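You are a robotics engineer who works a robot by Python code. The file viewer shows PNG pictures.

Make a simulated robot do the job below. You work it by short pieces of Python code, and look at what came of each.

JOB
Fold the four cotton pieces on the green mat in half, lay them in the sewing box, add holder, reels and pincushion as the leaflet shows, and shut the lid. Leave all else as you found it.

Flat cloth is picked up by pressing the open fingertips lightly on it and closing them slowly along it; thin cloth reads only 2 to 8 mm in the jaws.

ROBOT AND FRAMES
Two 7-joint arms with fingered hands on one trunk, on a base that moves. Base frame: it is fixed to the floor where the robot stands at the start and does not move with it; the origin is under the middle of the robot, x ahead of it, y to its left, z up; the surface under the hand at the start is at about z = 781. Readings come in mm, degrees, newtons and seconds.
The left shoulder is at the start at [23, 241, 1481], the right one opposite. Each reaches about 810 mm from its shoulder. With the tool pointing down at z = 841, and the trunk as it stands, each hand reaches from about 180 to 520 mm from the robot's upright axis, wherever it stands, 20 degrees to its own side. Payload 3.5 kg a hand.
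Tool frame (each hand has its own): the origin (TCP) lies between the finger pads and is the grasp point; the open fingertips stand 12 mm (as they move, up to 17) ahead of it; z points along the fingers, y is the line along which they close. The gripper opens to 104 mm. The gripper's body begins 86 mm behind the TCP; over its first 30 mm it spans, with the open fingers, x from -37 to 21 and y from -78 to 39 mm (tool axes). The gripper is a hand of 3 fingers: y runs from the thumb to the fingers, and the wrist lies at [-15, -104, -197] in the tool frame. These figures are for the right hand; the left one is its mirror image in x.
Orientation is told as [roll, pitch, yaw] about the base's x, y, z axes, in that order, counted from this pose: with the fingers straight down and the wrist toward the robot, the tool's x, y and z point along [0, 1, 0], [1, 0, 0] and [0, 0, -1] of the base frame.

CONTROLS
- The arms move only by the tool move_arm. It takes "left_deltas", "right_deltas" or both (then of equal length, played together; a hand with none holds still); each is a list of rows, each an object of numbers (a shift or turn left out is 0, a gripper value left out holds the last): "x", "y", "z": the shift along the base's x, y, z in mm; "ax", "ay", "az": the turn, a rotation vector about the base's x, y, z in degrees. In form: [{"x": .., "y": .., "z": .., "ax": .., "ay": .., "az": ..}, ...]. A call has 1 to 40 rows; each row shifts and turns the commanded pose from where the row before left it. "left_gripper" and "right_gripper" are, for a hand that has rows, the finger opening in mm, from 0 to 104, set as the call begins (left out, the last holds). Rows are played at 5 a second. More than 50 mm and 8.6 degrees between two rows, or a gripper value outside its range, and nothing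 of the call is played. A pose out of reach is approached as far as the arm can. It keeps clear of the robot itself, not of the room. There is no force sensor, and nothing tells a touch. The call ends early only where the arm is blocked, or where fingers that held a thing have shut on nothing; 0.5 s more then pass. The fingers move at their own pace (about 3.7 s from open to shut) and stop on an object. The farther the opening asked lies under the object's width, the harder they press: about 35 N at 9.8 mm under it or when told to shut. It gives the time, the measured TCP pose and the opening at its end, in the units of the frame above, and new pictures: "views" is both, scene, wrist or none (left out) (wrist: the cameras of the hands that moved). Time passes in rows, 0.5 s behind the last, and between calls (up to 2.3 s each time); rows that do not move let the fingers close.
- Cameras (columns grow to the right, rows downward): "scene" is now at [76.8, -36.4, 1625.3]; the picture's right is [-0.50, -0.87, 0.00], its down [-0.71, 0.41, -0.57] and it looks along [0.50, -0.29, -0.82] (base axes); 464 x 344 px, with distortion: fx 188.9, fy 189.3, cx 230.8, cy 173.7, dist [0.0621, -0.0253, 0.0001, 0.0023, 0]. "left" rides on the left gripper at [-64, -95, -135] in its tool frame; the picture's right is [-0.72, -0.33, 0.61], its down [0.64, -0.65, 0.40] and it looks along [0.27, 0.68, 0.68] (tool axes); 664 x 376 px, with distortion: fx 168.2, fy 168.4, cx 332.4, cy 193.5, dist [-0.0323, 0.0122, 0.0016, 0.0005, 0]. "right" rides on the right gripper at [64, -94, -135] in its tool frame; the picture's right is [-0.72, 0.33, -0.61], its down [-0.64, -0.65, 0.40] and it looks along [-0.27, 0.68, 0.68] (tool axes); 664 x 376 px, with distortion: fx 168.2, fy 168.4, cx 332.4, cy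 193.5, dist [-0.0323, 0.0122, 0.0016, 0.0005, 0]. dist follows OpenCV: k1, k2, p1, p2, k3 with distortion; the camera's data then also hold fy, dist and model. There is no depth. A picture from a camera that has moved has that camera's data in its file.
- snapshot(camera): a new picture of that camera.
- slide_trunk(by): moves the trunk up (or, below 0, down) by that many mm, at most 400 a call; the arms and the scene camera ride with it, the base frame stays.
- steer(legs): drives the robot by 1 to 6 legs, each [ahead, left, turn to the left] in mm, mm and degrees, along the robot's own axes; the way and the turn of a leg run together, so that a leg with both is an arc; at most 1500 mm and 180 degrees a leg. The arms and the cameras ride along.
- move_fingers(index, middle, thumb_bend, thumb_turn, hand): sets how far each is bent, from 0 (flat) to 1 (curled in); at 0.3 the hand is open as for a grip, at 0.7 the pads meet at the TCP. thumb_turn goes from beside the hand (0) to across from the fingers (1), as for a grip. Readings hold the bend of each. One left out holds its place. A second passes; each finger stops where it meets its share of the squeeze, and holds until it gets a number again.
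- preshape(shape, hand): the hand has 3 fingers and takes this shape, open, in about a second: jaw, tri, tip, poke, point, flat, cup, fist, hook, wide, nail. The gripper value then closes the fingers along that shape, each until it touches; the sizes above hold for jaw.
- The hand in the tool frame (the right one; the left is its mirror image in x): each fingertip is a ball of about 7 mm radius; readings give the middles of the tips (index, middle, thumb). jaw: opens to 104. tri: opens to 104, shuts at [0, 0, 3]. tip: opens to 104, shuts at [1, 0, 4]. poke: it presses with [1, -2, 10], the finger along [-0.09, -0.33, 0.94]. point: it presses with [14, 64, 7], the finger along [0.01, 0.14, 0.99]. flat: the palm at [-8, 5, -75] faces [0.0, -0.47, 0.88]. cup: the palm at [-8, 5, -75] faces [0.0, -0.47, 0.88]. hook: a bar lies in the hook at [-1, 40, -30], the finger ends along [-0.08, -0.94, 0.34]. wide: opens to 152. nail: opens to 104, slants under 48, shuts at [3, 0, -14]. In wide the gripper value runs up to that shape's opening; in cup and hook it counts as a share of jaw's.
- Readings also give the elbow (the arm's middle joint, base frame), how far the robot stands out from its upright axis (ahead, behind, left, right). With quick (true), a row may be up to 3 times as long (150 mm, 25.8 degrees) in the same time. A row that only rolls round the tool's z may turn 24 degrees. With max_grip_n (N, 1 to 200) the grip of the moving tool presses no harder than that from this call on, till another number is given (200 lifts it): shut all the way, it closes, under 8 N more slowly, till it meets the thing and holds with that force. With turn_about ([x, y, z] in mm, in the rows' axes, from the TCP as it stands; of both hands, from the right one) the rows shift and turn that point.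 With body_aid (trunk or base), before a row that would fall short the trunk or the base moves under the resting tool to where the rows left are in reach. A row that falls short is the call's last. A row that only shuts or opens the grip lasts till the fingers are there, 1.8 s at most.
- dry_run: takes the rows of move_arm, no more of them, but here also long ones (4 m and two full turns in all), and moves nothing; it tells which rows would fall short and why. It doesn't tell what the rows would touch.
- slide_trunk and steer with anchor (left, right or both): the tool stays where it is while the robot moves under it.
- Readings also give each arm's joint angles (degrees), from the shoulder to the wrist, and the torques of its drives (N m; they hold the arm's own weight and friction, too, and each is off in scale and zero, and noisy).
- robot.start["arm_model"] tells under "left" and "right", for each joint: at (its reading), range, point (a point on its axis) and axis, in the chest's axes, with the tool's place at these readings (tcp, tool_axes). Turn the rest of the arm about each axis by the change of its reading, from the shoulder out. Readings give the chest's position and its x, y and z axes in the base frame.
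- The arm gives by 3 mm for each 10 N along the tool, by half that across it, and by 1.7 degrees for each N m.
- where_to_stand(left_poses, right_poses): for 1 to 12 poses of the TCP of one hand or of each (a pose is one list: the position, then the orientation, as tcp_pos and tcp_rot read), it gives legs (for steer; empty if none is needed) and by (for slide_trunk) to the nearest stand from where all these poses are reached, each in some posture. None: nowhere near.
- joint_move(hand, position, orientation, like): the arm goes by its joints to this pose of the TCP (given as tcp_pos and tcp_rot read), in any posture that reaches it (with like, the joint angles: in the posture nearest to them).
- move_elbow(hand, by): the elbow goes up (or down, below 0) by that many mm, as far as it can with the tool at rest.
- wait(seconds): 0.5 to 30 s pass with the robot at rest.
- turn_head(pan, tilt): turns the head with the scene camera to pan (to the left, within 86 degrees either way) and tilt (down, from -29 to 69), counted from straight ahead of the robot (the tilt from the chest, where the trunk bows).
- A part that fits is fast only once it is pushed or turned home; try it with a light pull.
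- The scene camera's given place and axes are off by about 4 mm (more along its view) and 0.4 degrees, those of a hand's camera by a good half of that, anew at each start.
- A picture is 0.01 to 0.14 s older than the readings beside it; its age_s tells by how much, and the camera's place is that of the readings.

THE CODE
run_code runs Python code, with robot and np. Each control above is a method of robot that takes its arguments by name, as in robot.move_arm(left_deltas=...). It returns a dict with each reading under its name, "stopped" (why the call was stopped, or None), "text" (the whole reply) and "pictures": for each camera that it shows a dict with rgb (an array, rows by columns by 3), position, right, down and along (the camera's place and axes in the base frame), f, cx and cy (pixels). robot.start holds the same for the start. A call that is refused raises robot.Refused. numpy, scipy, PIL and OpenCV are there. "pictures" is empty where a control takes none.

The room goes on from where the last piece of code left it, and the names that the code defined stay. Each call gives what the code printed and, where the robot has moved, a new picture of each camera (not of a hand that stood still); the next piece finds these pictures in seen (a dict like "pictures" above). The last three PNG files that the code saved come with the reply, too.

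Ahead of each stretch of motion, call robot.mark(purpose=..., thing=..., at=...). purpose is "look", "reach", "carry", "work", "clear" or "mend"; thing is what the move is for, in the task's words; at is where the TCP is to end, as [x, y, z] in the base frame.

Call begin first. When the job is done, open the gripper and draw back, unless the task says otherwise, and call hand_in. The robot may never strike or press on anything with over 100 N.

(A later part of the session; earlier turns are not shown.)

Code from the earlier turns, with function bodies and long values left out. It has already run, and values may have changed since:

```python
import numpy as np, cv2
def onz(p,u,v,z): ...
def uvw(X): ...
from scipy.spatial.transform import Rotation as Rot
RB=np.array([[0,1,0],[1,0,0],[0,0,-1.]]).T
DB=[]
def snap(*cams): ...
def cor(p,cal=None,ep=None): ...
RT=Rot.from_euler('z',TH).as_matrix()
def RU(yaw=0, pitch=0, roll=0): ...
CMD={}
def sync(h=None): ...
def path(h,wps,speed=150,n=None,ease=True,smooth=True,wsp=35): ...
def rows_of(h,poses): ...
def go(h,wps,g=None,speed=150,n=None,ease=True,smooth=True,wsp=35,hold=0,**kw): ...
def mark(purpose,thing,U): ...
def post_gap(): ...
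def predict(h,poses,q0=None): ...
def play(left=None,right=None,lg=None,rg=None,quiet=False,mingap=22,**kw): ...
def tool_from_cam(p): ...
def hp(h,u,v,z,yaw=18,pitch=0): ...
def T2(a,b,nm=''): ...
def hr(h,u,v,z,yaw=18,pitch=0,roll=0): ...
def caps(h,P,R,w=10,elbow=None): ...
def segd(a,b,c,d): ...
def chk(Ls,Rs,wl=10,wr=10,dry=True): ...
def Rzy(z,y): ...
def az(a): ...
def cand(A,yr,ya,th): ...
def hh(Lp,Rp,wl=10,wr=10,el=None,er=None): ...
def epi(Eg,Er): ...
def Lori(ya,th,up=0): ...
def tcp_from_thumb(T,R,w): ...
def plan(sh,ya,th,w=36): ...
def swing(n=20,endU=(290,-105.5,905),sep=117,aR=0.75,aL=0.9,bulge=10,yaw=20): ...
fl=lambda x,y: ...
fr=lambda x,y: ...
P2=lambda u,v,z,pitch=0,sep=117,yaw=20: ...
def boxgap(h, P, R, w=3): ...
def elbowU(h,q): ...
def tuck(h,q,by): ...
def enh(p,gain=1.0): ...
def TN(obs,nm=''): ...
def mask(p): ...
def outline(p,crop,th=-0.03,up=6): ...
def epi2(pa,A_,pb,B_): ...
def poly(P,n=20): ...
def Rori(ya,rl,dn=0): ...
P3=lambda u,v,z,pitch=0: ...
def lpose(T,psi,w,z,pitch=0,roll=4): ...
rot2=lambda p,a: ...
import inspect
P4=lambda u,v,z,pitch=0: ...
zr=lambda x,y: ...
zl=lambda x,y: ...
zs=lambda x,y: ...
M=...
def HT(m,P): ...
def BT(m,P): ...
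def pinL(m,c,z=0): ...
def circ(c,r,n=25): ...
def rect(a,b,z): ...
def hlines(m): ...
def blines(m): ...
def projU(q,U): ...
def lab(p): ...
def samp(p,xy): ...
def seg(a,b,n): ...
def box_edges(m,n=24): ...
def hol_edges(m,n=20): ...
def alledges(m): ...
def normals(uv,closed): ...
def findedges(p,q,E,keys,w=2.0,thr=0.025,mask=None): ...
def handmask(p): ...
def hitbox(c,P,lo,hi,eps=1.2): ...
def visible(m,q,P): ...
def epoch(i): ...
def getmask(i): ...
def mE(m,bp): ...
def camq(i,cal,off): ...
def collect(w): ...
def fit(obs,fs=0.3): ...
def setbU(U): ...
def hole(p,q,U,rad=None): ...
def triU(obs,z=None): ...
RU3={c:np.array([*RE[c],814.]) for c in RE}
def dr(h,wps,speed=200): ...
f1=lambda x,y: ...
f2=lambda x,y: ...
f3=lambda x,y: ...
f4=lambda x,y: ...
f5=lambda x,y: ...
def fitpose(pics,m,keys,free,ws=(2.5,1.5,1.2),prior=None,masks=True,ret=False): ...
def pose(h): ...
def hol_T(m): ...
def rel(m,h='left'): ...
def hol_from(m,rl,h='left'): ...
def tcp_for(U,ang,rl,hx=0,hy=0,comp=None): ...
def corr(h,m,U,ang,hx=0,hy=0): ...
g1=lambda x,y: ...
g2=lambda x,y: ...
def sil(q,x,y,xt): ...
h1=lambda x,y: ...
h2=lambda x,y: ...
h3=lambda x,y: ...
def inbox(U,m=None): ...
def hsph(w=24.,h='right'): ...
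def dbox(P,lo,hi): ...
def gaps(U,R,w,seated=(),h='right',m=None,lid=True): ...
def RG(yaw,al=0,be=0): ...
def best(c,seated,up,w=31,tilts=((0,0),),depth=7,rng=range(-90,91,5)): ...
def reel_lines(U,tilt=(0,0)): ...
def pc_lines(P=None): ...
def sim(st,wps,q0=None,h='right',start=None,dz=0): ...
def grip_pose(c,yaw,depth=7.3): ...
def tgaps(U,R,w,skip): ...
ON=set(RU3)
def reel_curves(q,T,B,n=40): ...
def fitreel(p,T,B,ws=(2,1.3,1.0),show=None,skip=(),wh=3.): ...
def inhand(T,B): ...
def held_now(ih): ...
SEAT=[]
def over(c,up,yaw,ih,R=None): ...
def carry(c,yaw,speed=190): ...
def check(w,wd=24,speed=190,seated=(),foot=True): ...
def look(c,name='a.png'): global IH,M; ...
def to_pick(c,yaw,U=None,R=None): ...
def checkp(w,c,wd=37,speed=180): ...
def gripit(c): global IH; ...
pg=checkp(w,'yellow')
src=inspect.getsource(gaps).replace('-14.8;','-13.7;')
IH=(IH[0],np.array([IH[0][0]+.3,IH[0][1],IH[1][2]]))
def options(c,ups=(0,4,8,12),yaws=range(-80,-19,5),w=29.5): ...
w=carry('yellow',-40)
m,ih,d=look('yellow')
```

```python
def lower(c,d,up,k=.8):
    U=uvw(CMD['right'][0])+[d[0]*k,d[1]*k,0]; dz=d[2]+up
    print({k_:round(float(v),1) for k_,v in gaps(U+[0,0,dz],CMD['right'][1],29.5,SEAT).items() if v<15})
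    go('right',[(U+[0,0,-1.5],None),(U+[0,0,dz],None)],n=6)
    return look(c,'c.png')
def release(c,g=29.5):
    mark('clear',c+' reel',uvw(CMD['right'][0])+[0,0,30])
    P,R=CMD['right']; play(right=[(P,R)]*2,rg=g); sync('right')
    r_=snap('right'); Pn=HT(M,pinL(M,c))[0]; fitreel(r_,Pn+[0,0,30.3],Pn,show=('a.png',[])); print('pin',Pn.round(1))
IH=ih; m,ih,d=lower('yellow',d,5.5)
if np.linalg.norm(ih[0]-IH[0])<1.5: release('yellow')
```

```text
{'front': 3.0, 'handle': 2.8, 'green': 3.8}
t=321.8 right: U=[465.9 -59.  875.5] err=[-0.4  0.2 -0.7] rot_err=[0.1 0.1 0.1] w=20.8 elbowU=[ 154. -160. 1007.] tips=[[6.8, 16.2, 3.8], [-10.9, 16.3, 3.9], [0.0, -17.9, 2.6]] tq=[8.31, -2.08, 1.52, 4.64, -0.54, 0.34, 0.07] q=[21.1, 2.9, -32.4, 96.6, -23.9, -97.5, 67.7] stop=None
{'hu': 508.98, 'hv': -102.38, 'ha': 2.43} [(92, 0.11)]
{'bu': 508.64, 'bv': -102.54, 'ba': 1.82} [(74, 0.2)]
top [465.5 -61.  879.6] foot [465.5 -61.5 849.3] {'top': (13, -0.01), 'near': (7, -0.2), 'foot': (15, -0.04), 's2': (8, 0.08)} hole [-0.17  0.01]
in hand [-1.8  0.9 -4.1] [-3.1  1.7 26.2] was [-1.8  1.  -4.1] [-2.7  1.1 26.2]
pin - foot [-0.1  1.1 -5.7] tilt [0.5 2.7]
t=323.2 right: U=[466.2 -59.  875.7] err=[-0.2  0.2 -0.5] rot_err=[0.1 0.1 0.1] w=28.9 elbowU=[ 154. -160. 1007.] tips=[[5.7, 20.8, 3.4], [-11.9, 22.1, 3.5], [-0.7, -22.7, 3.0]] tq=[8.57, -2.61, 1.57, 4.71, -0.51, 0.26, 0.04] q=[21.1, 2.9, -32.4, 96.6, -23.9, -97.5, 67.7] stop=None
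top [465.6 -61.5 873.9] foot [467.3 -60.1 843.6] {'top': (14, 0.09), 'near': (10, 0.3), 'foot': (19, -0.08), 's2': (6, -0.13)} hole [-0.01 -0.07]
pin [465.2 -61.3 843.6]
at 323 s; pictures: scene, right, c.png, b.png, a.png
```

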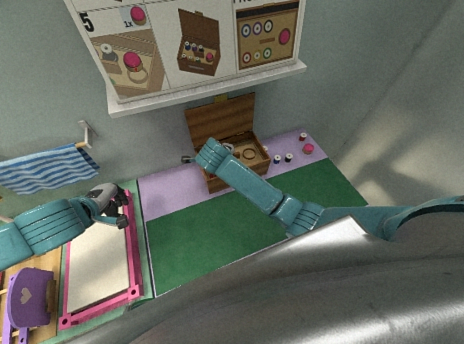

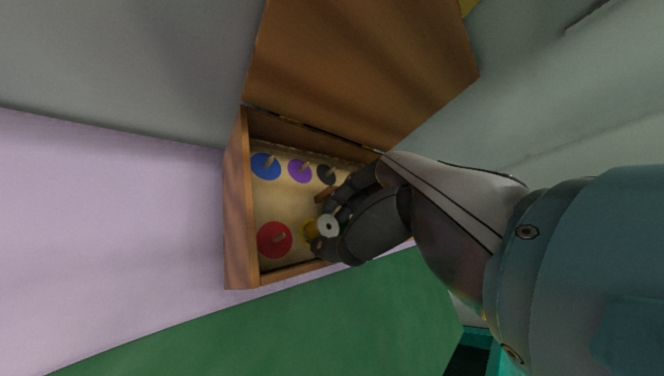

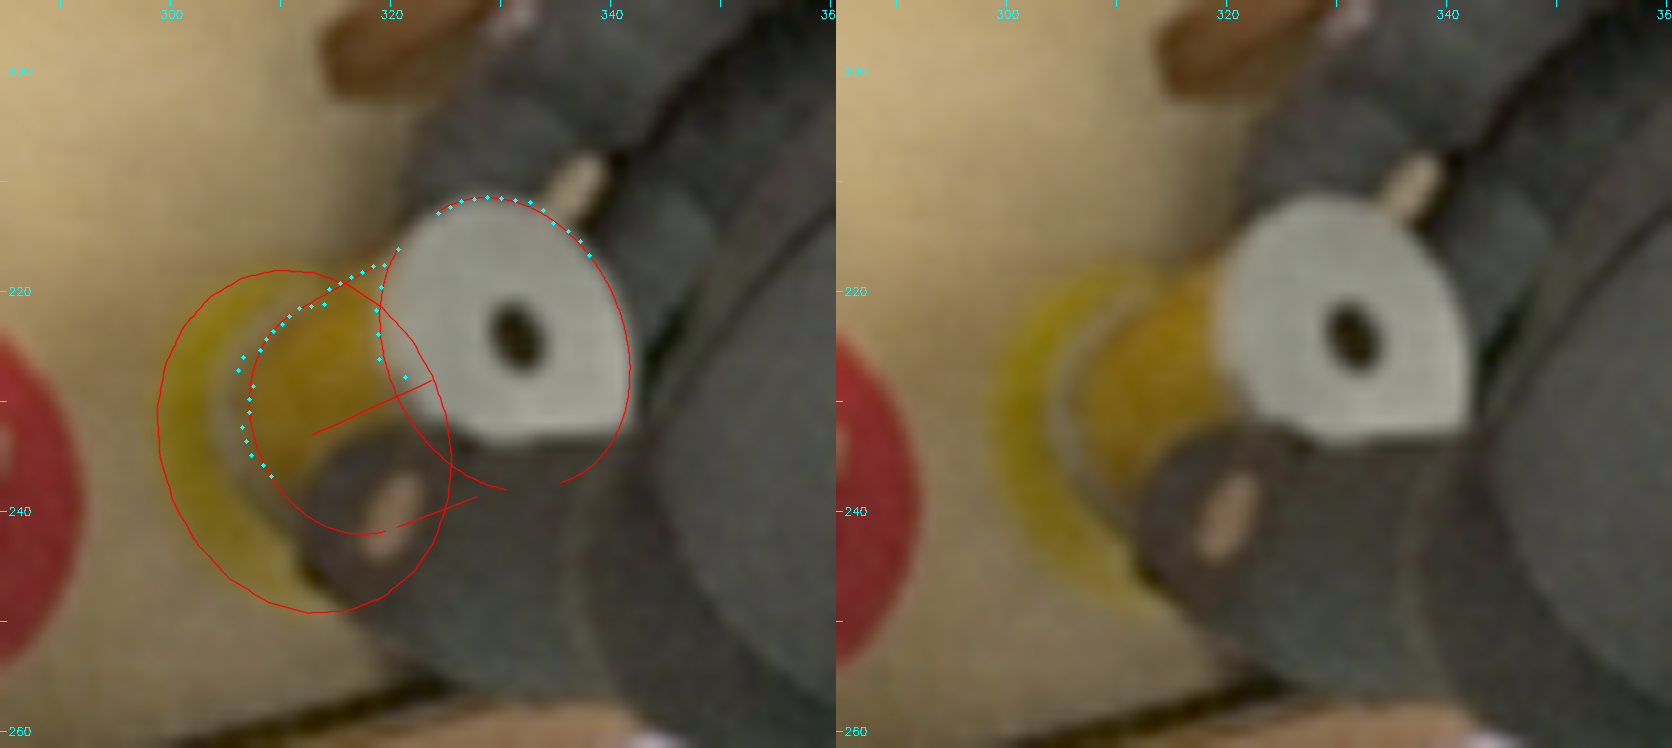

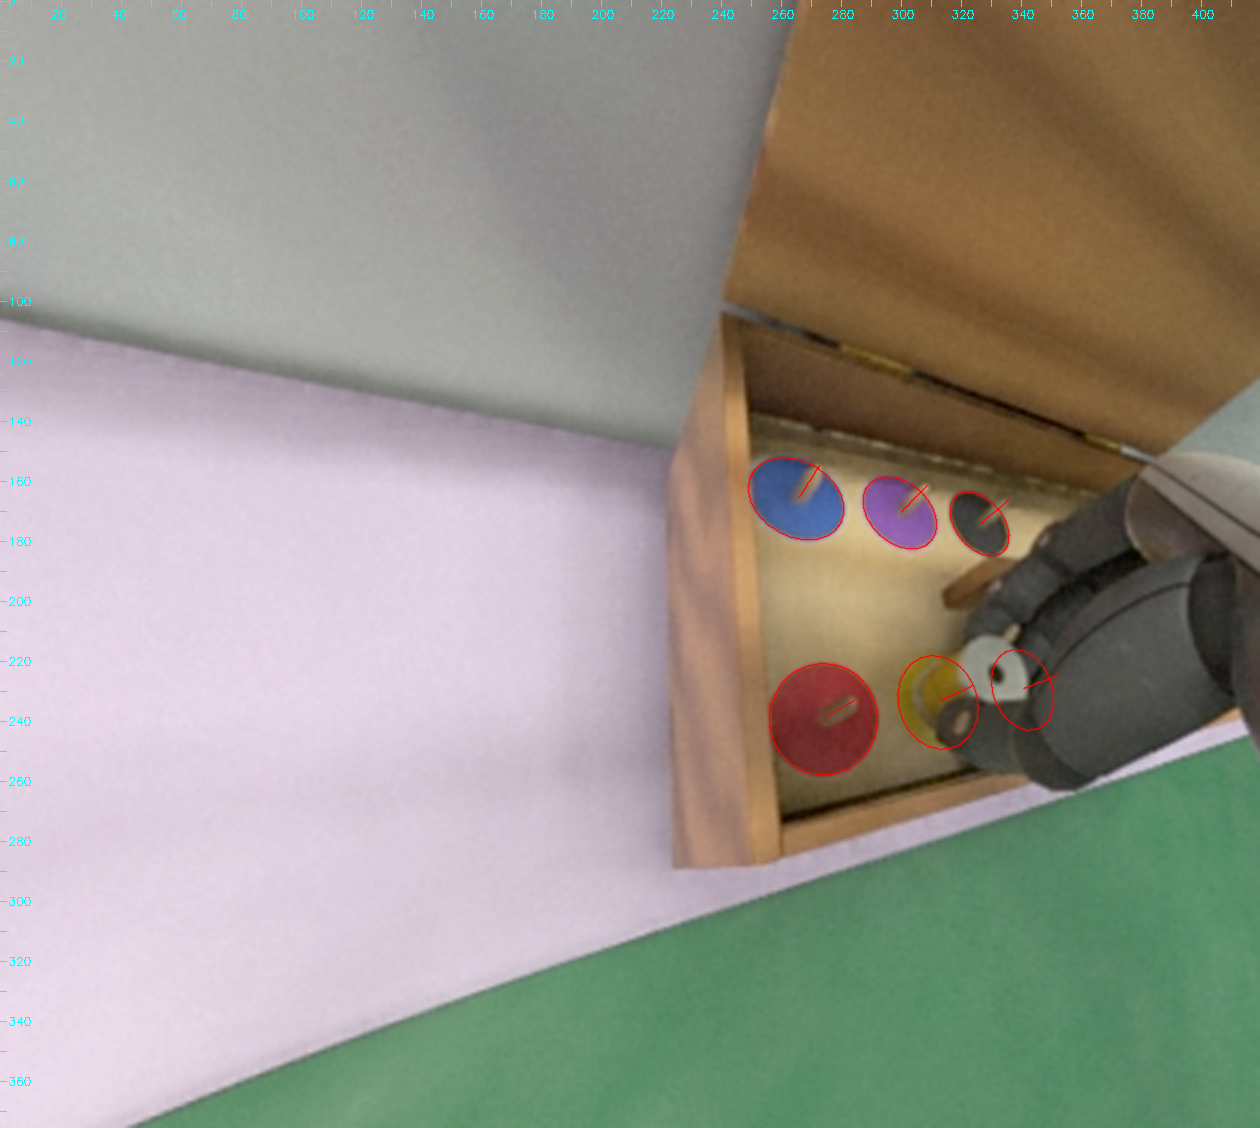

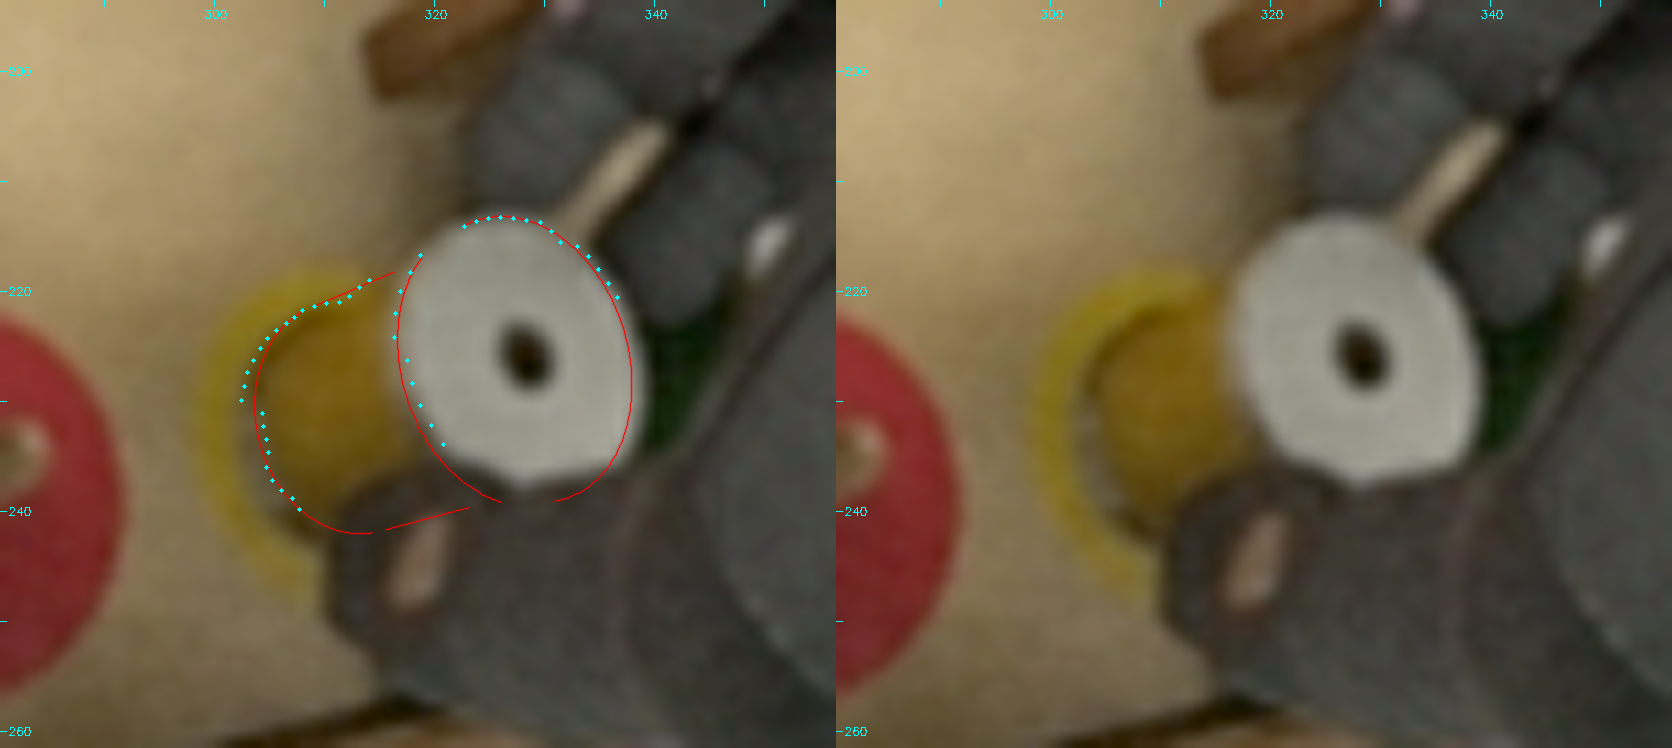

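```python
SEAT.append('yellow')
def refresh():
    for c in ON:
        out=[]
        for p in DB[215:]:
            if p['cam']!='right': continue
            q=cor(p); cU=uvw(q['position'])
            if cU[1]>-240 and cU[2]>960: continue
            x=hole(p,q,RU3[c],rad=2.5)
            if x is not None and not handmask(p)[int(x[1]),int(x[0])]: out.append(uvw(onz(q,x[0],x[1],812.5)))
        print(c,RU3[c].round(1),[o[:2].round(1).tolist() for o in out])
        if out:
            md=np.median(out,0)
            if np.linalg.norm(md-RU3[c])<2.5: RU3[c]=md
refresh()
w=to_pick('red',-38); pg=checkp(w,'red')
if pg>55:
    mark('reach','red reel',w[-1][0]); go('right',w,g=37,speed=175); gripit('red')
```

```text
blue [ 478.  -292.7  812.5] [[478.1, -292.7], [477.4, -292.9], [477.3, -293.0], [477.2, -292.8]]
red [ 550.  -459.7  812.5] [[549.8, -460.4]]
purple [ 540.2 -263.7  812.5] [[540.2, -263.7], [539.7, -263.8], [539.6, -263.9], [539.8, -263.8]]
black [ 467.8 -342.5  812.5] [[468.5, -342.2], [467.8, -342.5], [467.8, -342.6], [467.5, -342.7]]
17 fro2 fro7 han18 han17 gre25 rig14 rig12 rig16 she30 she31 she39 wal38 wal31 wal24 wal21 pc18 pc17
post [191, 191, 183, 156, 130, 115, 118, 137, 144] q [ 36.  31.  -6.  44.  13. -45.  30.] ['every row is in reach']
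t=327.2 right: U=[ 550.1 -458.4  808.2] err=[-0.8  0.1 -0.5] rot_err=[ 0.1 -0.1 -0.3] w=36.3 elbowU=[ 206. -315. 1084.] tips=[[6.9, 24.6, 4.0], [-11.0, 26.0, 4.3], [0.3, -26.2, 2.7]] tq=[11.29, 6.58, 2.38, 4.16, -0.23, 0.62, 0.07] q=[35.4, 31.7, -6.4, 44.3, 12.8, -45.3, 30.5] stop=None
t=328.7 right: U=[ 550.2 -458.5  808.7] err=[-0.7 -0.   0. ] rot_err=[ 0.1 -0.1 -0.3] w=20.5 elbowU=[ 206. -315. 1084.] tips=[[6.0, 15.8, 3.2], [-11.5, 16.5, 4.6], [0.2, -18.7, 2.9]] tq=[10.68, 6.72, 2.61, 3.98, -0.14, 0.57, 0.03] q=[35.3, 31.7, -6.4, 44.4, 12.8, -45.3, 30.6] stop=None
top [ 549.1 -459.9  812.5] foot [ 548.2 -458.4  782.2] {'top': (13, -0.22), 'near': (8, -0.49), 'foot': (17, -0.11), 's2': (8, 0.01)} hole [-0.35 -0.22]
in hand [-1.8  0.  -3.8] [-2.  -1.2 26.5] post 149
at 329 s; pictures: scene, right, a.png
```

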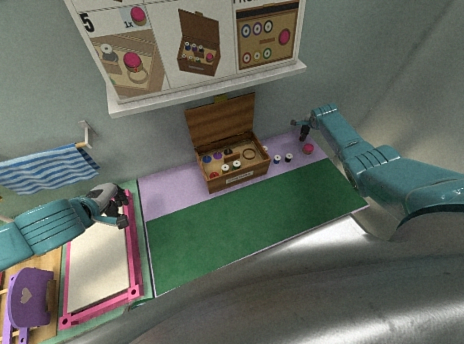

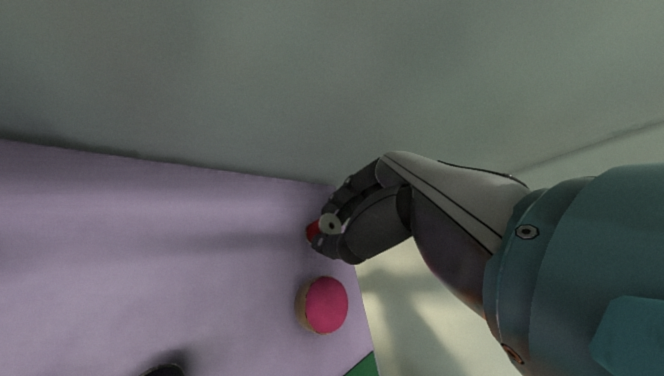

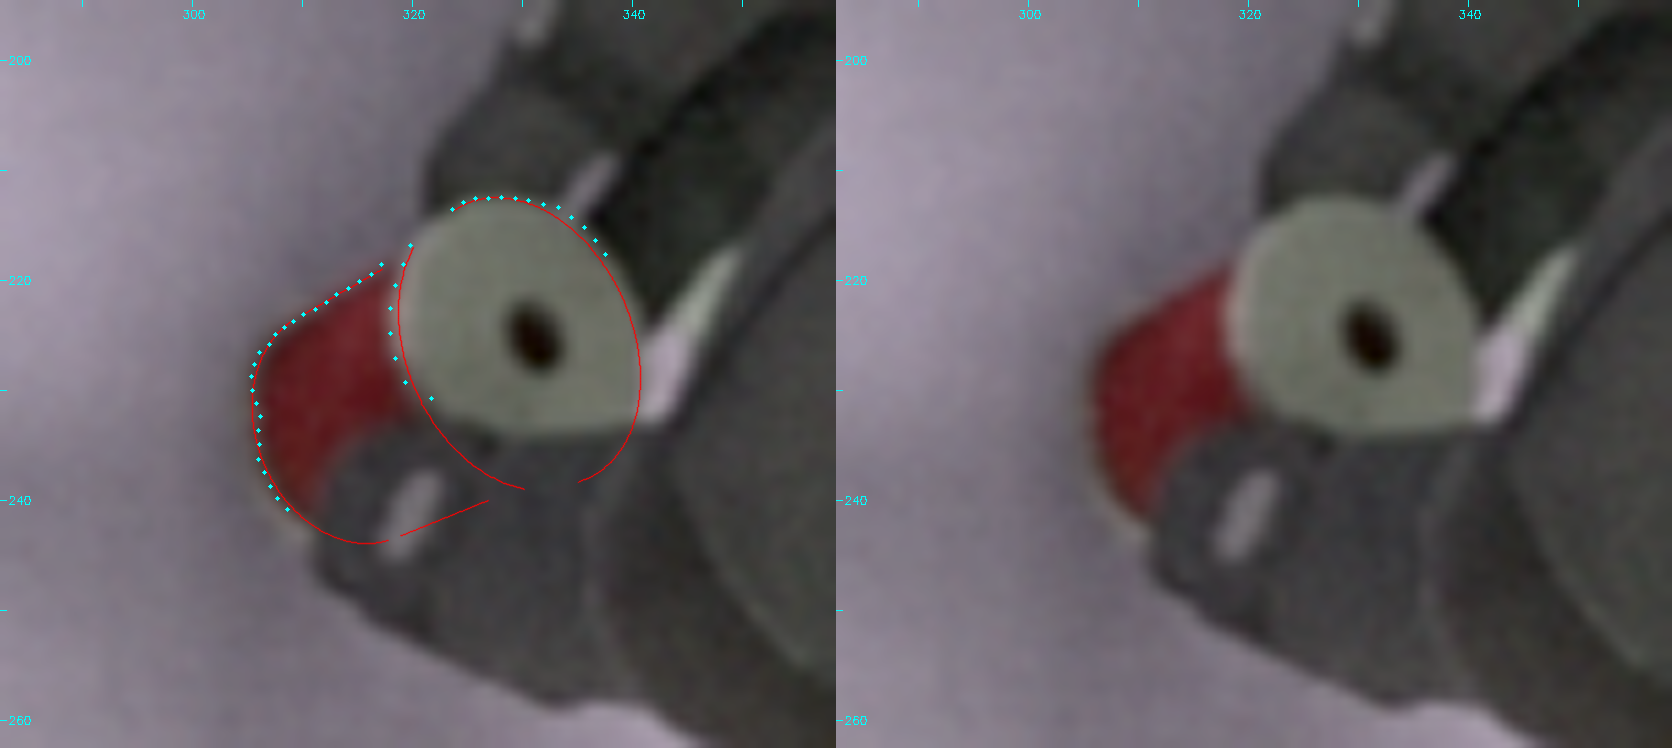

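```python
PCP=DB[-1]
options('red',yaws=range(-50,-29,2)); ON.discard('red')
w=carry('red',-40); check(w,seated=SEAT,speed=175)
mark('carry','red reel',over('red',6,-40,IH)[0])
go('right',w,speed=175)
m,ih,d=look('red')
```

```text
0 [(1.0, -38, 'front'), (0.3, -36, 'front'), (0.3, -40, 'left')]
4 [(2.5, -38, 'front'), (1.9, -40, 'left'), (1.8, -36, 'front')]
8 [(3.6, -38, 'front'), (3.2, -40, 'left'), (3.0, -36, 'front')]
12 [(4.8, -38, 'front'), (4.5, -40, 'left'), (4.2, -36, 'front')]
19 wa23/221 wa23/221 wa24/221 wa32/208 wa50/176 sh52/140 sh46/109 sh48/76 ri45/43 ri28/14 ri27/12 fr30/15 fr30/15 fr30/16 fr30/18 fr30/18 fr24/16 fr14/16 le11/16
post [142, 131, 102, 87, 100, 131, 175, 191, 191, 191] q [  25.   -1.  -37.   94.  -25. -102.   70.] ['every row is in reach']
t=333.0 right: U=[465.4 -15.3 895.8] err=[-0.2  0.2 -0.3] rot_err=[-0.1 -0.2  0.1] w=19.2 elbowU=[ 173. -138. 1017.] tips=[[5.9, 14.6, 3.8], [-11.5, 16.5, 4.6], [0.2, -18.7, 2.9]] tq=[8.93, -3.04, 1.78, 4.54, -0.46, 0.33, 0.06] q=[25.4, -1.0, -37.8, 94.1, -24.8, -102.5, 71.1] stop=None
{'hu': 509.17, 'hv': -101.75, 'ha': 2.41} [(53, 0.11)]
{'bu': 509.29, 'bv': -102.4, 'ba': 1.83} [(66, 0.15)]
top [464.1 -16.7 899.6] foot [464.1 -16.7 869.3] {'top': (13, -0.06), 'near': (7, -0.06), 'foot': (16, -0.01), 's2': (8, 0.11)} hole [-0.04 -0.  ]
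in hand [-1.9  0.  -3.8] [-2.7  0.2 26.5] was [-1.8  0.  -3.8] [-2.  -1.2 26.5]
pin - foot [ -0.3   1.9 -25.7] tilt [0.5 1.5]
at 333 s; pictures: scene, right, a.png, b.png
```

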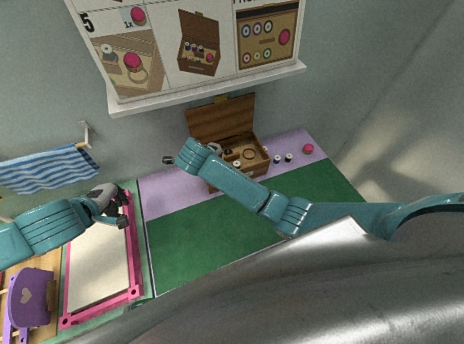

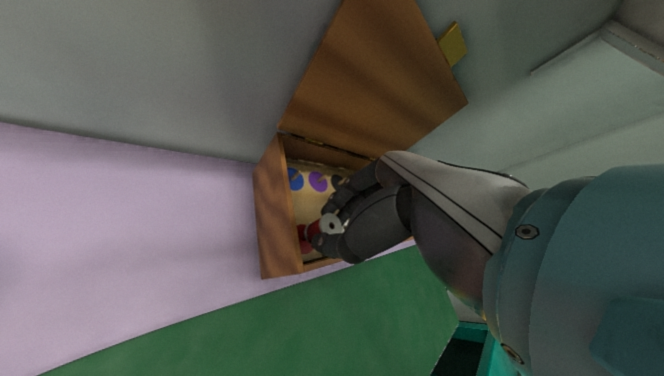

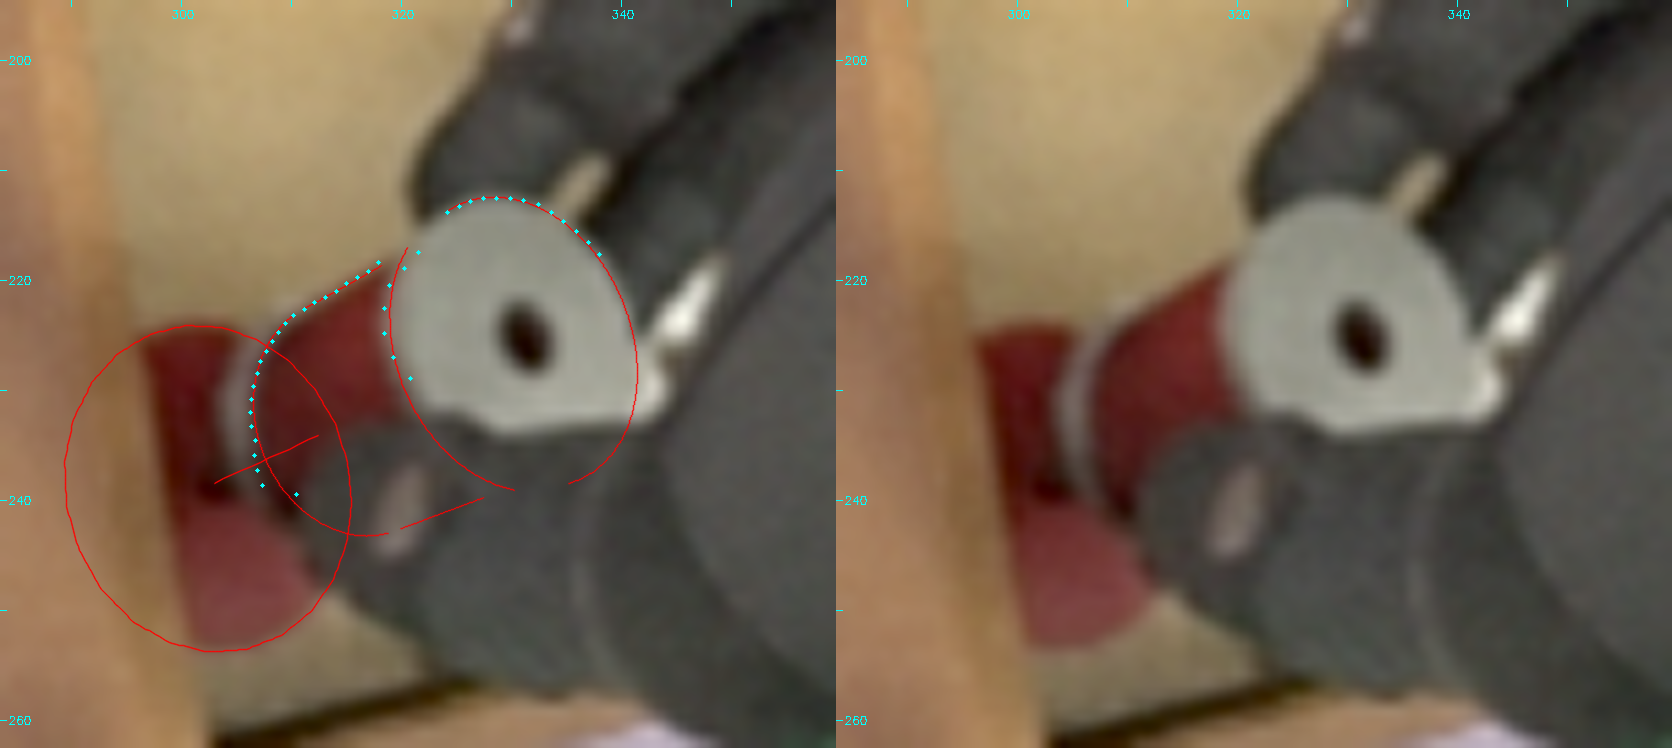

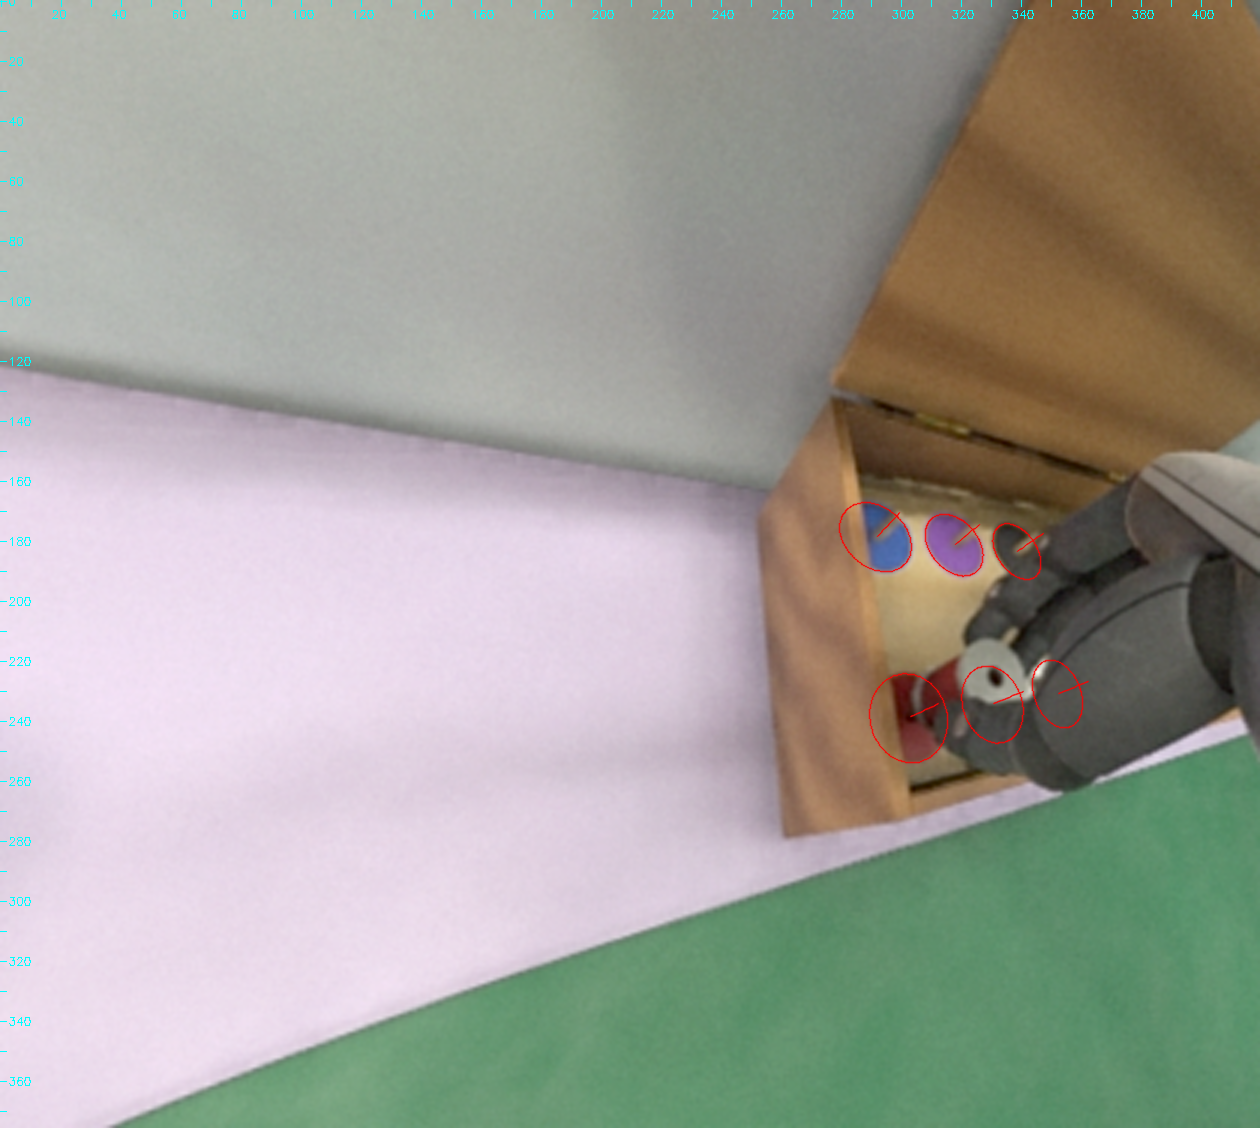

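```python
FB=np.array([0.3,-0.2,0]); IH=ih
m,ih,d=lower('red',np.array([-.4,1.3,d[2]]),7,k=1)
if np.linalg.norm(ih[0]-IH[0])<1.5: release('red')
```

```text
{'front': 3.6, 'left': 1.7, 'yellow': 4.3}
t=334.6 right: U=[465.2 -14.3 877.1] err=[ 0.1 -0.1 -0.2] rot_err=[-0.1 -0.2  0.1] w=20.7 elbowU=[ 167. -137. 1015.] tips=[[5.9, 14.6, 3.8], [-10.3, 14.6, 4.1], [0.3, -19.6, 2.3]] tq=[8.51, -3.14, 1.49, 4.62, -0.46, 0.3, 0.06] q=[24.4, -1.1, -38.0, 91.3, -25.2, -99.4, 72.8] stop=None
{'hu': 508.83, 'hv': -101.92, 'ha': 2.39} [(48, 0.1)]
{'bu': 508.92, 'bv': -102.65, 'ba': 1.82} [(64, 0.19)]
top [463.3 -15.8 880.9] foot [466.  -19.5 850.6] {'top': (12, 0.57), 'near': (6, 0.82), 'foot': (14, -0.05), 's2': (6, -0.35)} hole [0.17 0.15]
in hand [-2.4 -0.5 -3.8] [-3.8  4.1 26.5] was [-1.9  0.  -3.8] [-2.7  0.2 26.5]
pin - foot [-2.8  4.2 -7. ] tilt [-5.1  7.8]
t=335.8 right: U=[465.3 -14.2 877.2] err=[ 0.1  0.  -0.1] rot_err=[-0.1 -0.2  0.1] w=29.4 elbowU=[ 167. -137. 1015.] tips=[[5.7, 20.9, 3.9], [-11.0, 20.2, 3.6], [-0.1, -23.2, 2.7]] tq=[8.98, -3.76, 1.5, 4.68, -0.53, 0.22, 0.05] q=[24.4, -1.1, -38.0, 91.4, -25.1, -99.4, 72.8] stop=None
top [463.3 -16.5 873.9] foot [464.9 -15.9 843.6] {'top': (12, -0.02), 'near': (9, 0.26), 'foot': (14, 0.2), 's2': (7, 0.1)} hole [ 0.31 -0.  ]
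pin [463.4 -16.2 843.6]
at 336 s; pictures: scene, right, c.png, b.png, a.png
```

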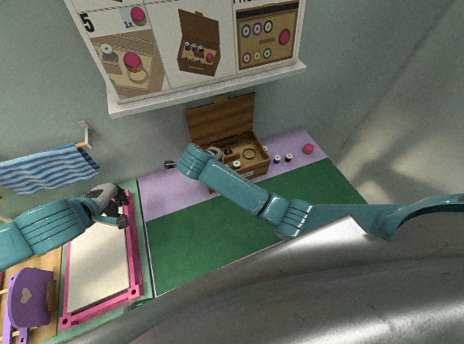

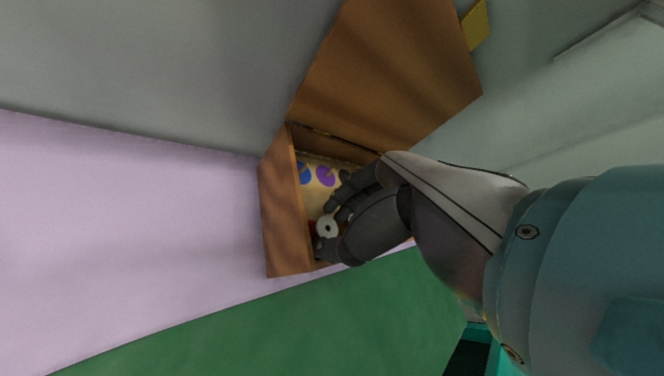

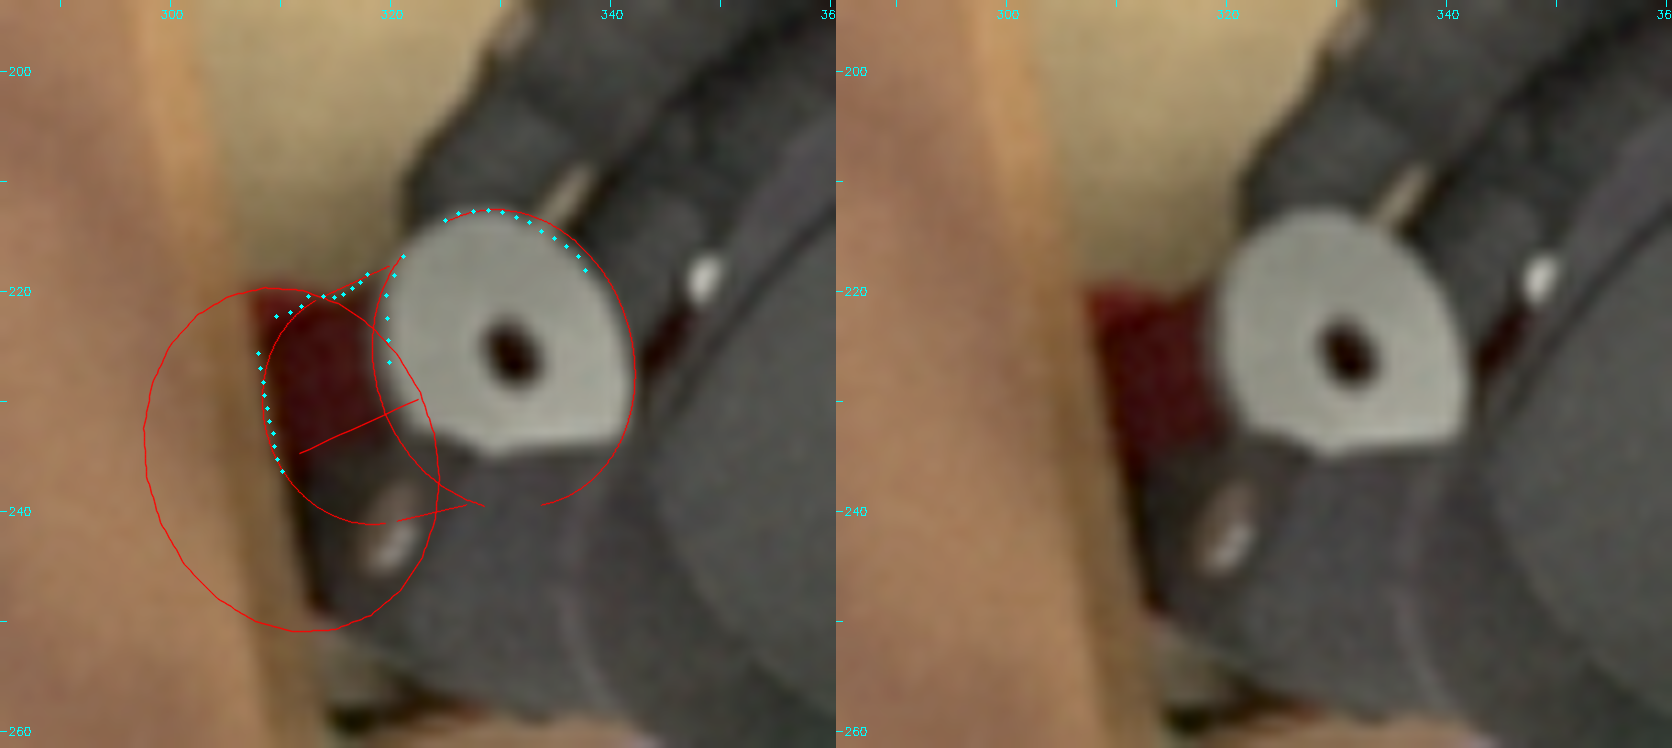

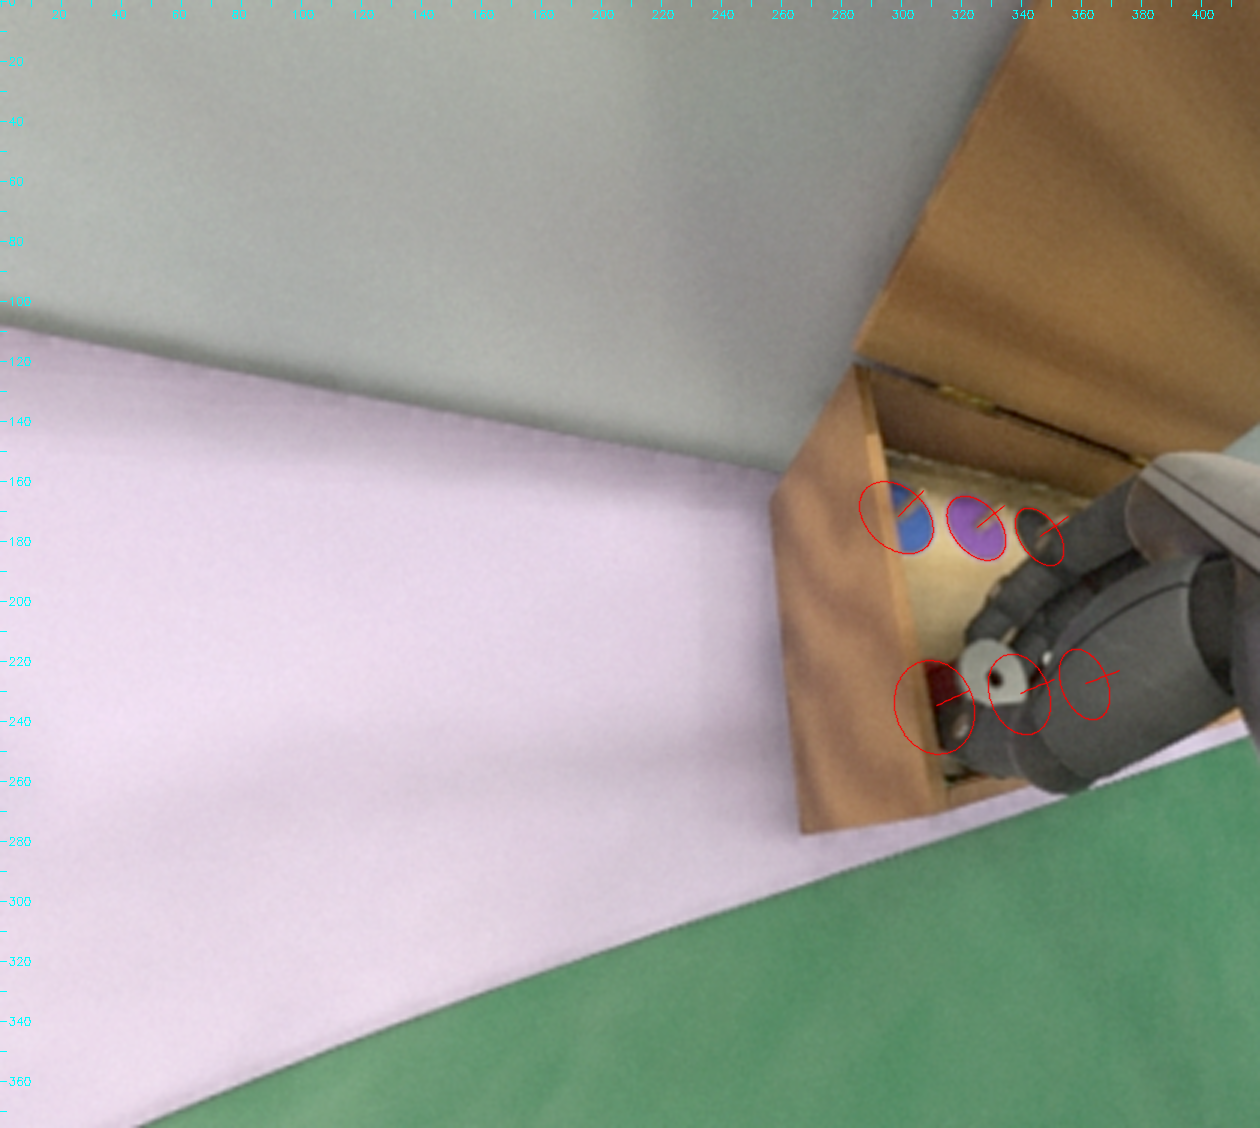

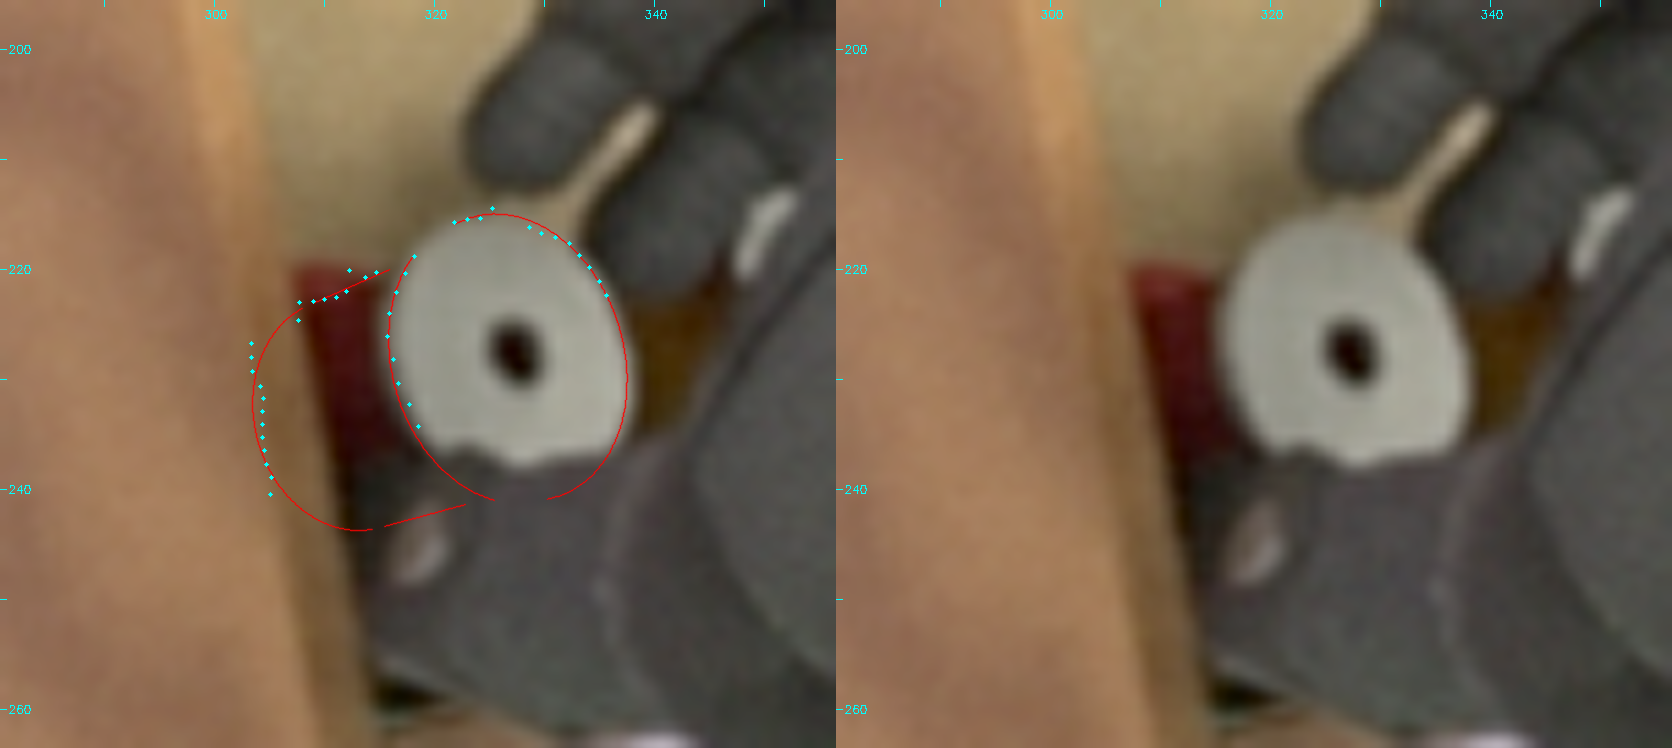

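```python
SEAT.append('red')
w=to_pick('black',-45); w[0]=(np.array(w[0][0])+[2,-3,0],None); pg=checkp(w,'black',wd=34.5)
if pg>55:
    mark('reach','black reel',w[-1][0]); go('right',w,g=34.5,speed=175); gripit('black'); ON.discard('black')
    options('black',yaws=range(-90,-39,5))
```

```text
14 lef3 fro14 han20 han18 han18 fro28 rig11 rig14 rig19 rig46 blu44 blu25 blu19 blu18
post [191, 191, 187, 159, 118, 84, 85] q [ 11.  28.  -8.  88.  -2. -69.  58.] ['every row is in reach']
t=339.2 right: U=[ 468.8 -340.5  808.1] err=[-0.4  0.3 -0.6] rot_err=[ 0.   0.1 -0.2] w=34.5 elbowU=[ 107. -302. 1028.] tips=[[6.5, 24.0, 4.0], [-10.8, 24.5, 4.2], [-0.6, -25.4, 2.7]] tq=[7.07, 5.21, 3.31, 4.44, -0.49, 0.32, 0.08] q=[11.0, 28.4, -8.5, 87.4, -1.9, -69.5, 58.7] stop=None
t=340.7 right: U=[ 468.7 -340.5  808.4] err=[-0.5  0.3 -0.3] rot_err=[ 0.   0.1 -0.2] w=19.6 elbowU=[ 107. -302. 1028.] tips=[[7.1, 16.8, 4.4], [-11.1, 17.2, 4.1], [0.3, -18.8, 3.2]] tq=[7.34, 5.39, 3.39, 4.56, -0.42, 0.32, 0.04] q=[11.0, 28.4, -8.5, 87.5, -1.9, -69.6, 58.7] stop=None
top [ 467.7 -342.5  812.5] foot [ 468.  -342.   782.2] {'top': (13, -0.26), 'near': (8, -0.18), 'foot': (16, 0.0), 's2': (8, -0.02)} hole [-0.09 -0.22]
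in hand [-2.1  0.7 -4.1] [-1.8  0.8 26.2] post 78
0 [(1.2, -65, 'back'), (-0.9, -60, 'back'), (-3.0, -55, 'back')]
4 [(1.9, -65, 'back'), (-0.2, -60, 'back'), (-2.1, -55, 'back')]
8 [(2.6, -65, 'back'), (0.6, -60, 'back'), (-1.3, -55, 'back')]
12 [(4.1, -65, 'back'), (2.2, -60, 'back'), (0.6, -55, 'back')]
at 341 s; pictures: scene, right, a.png
```

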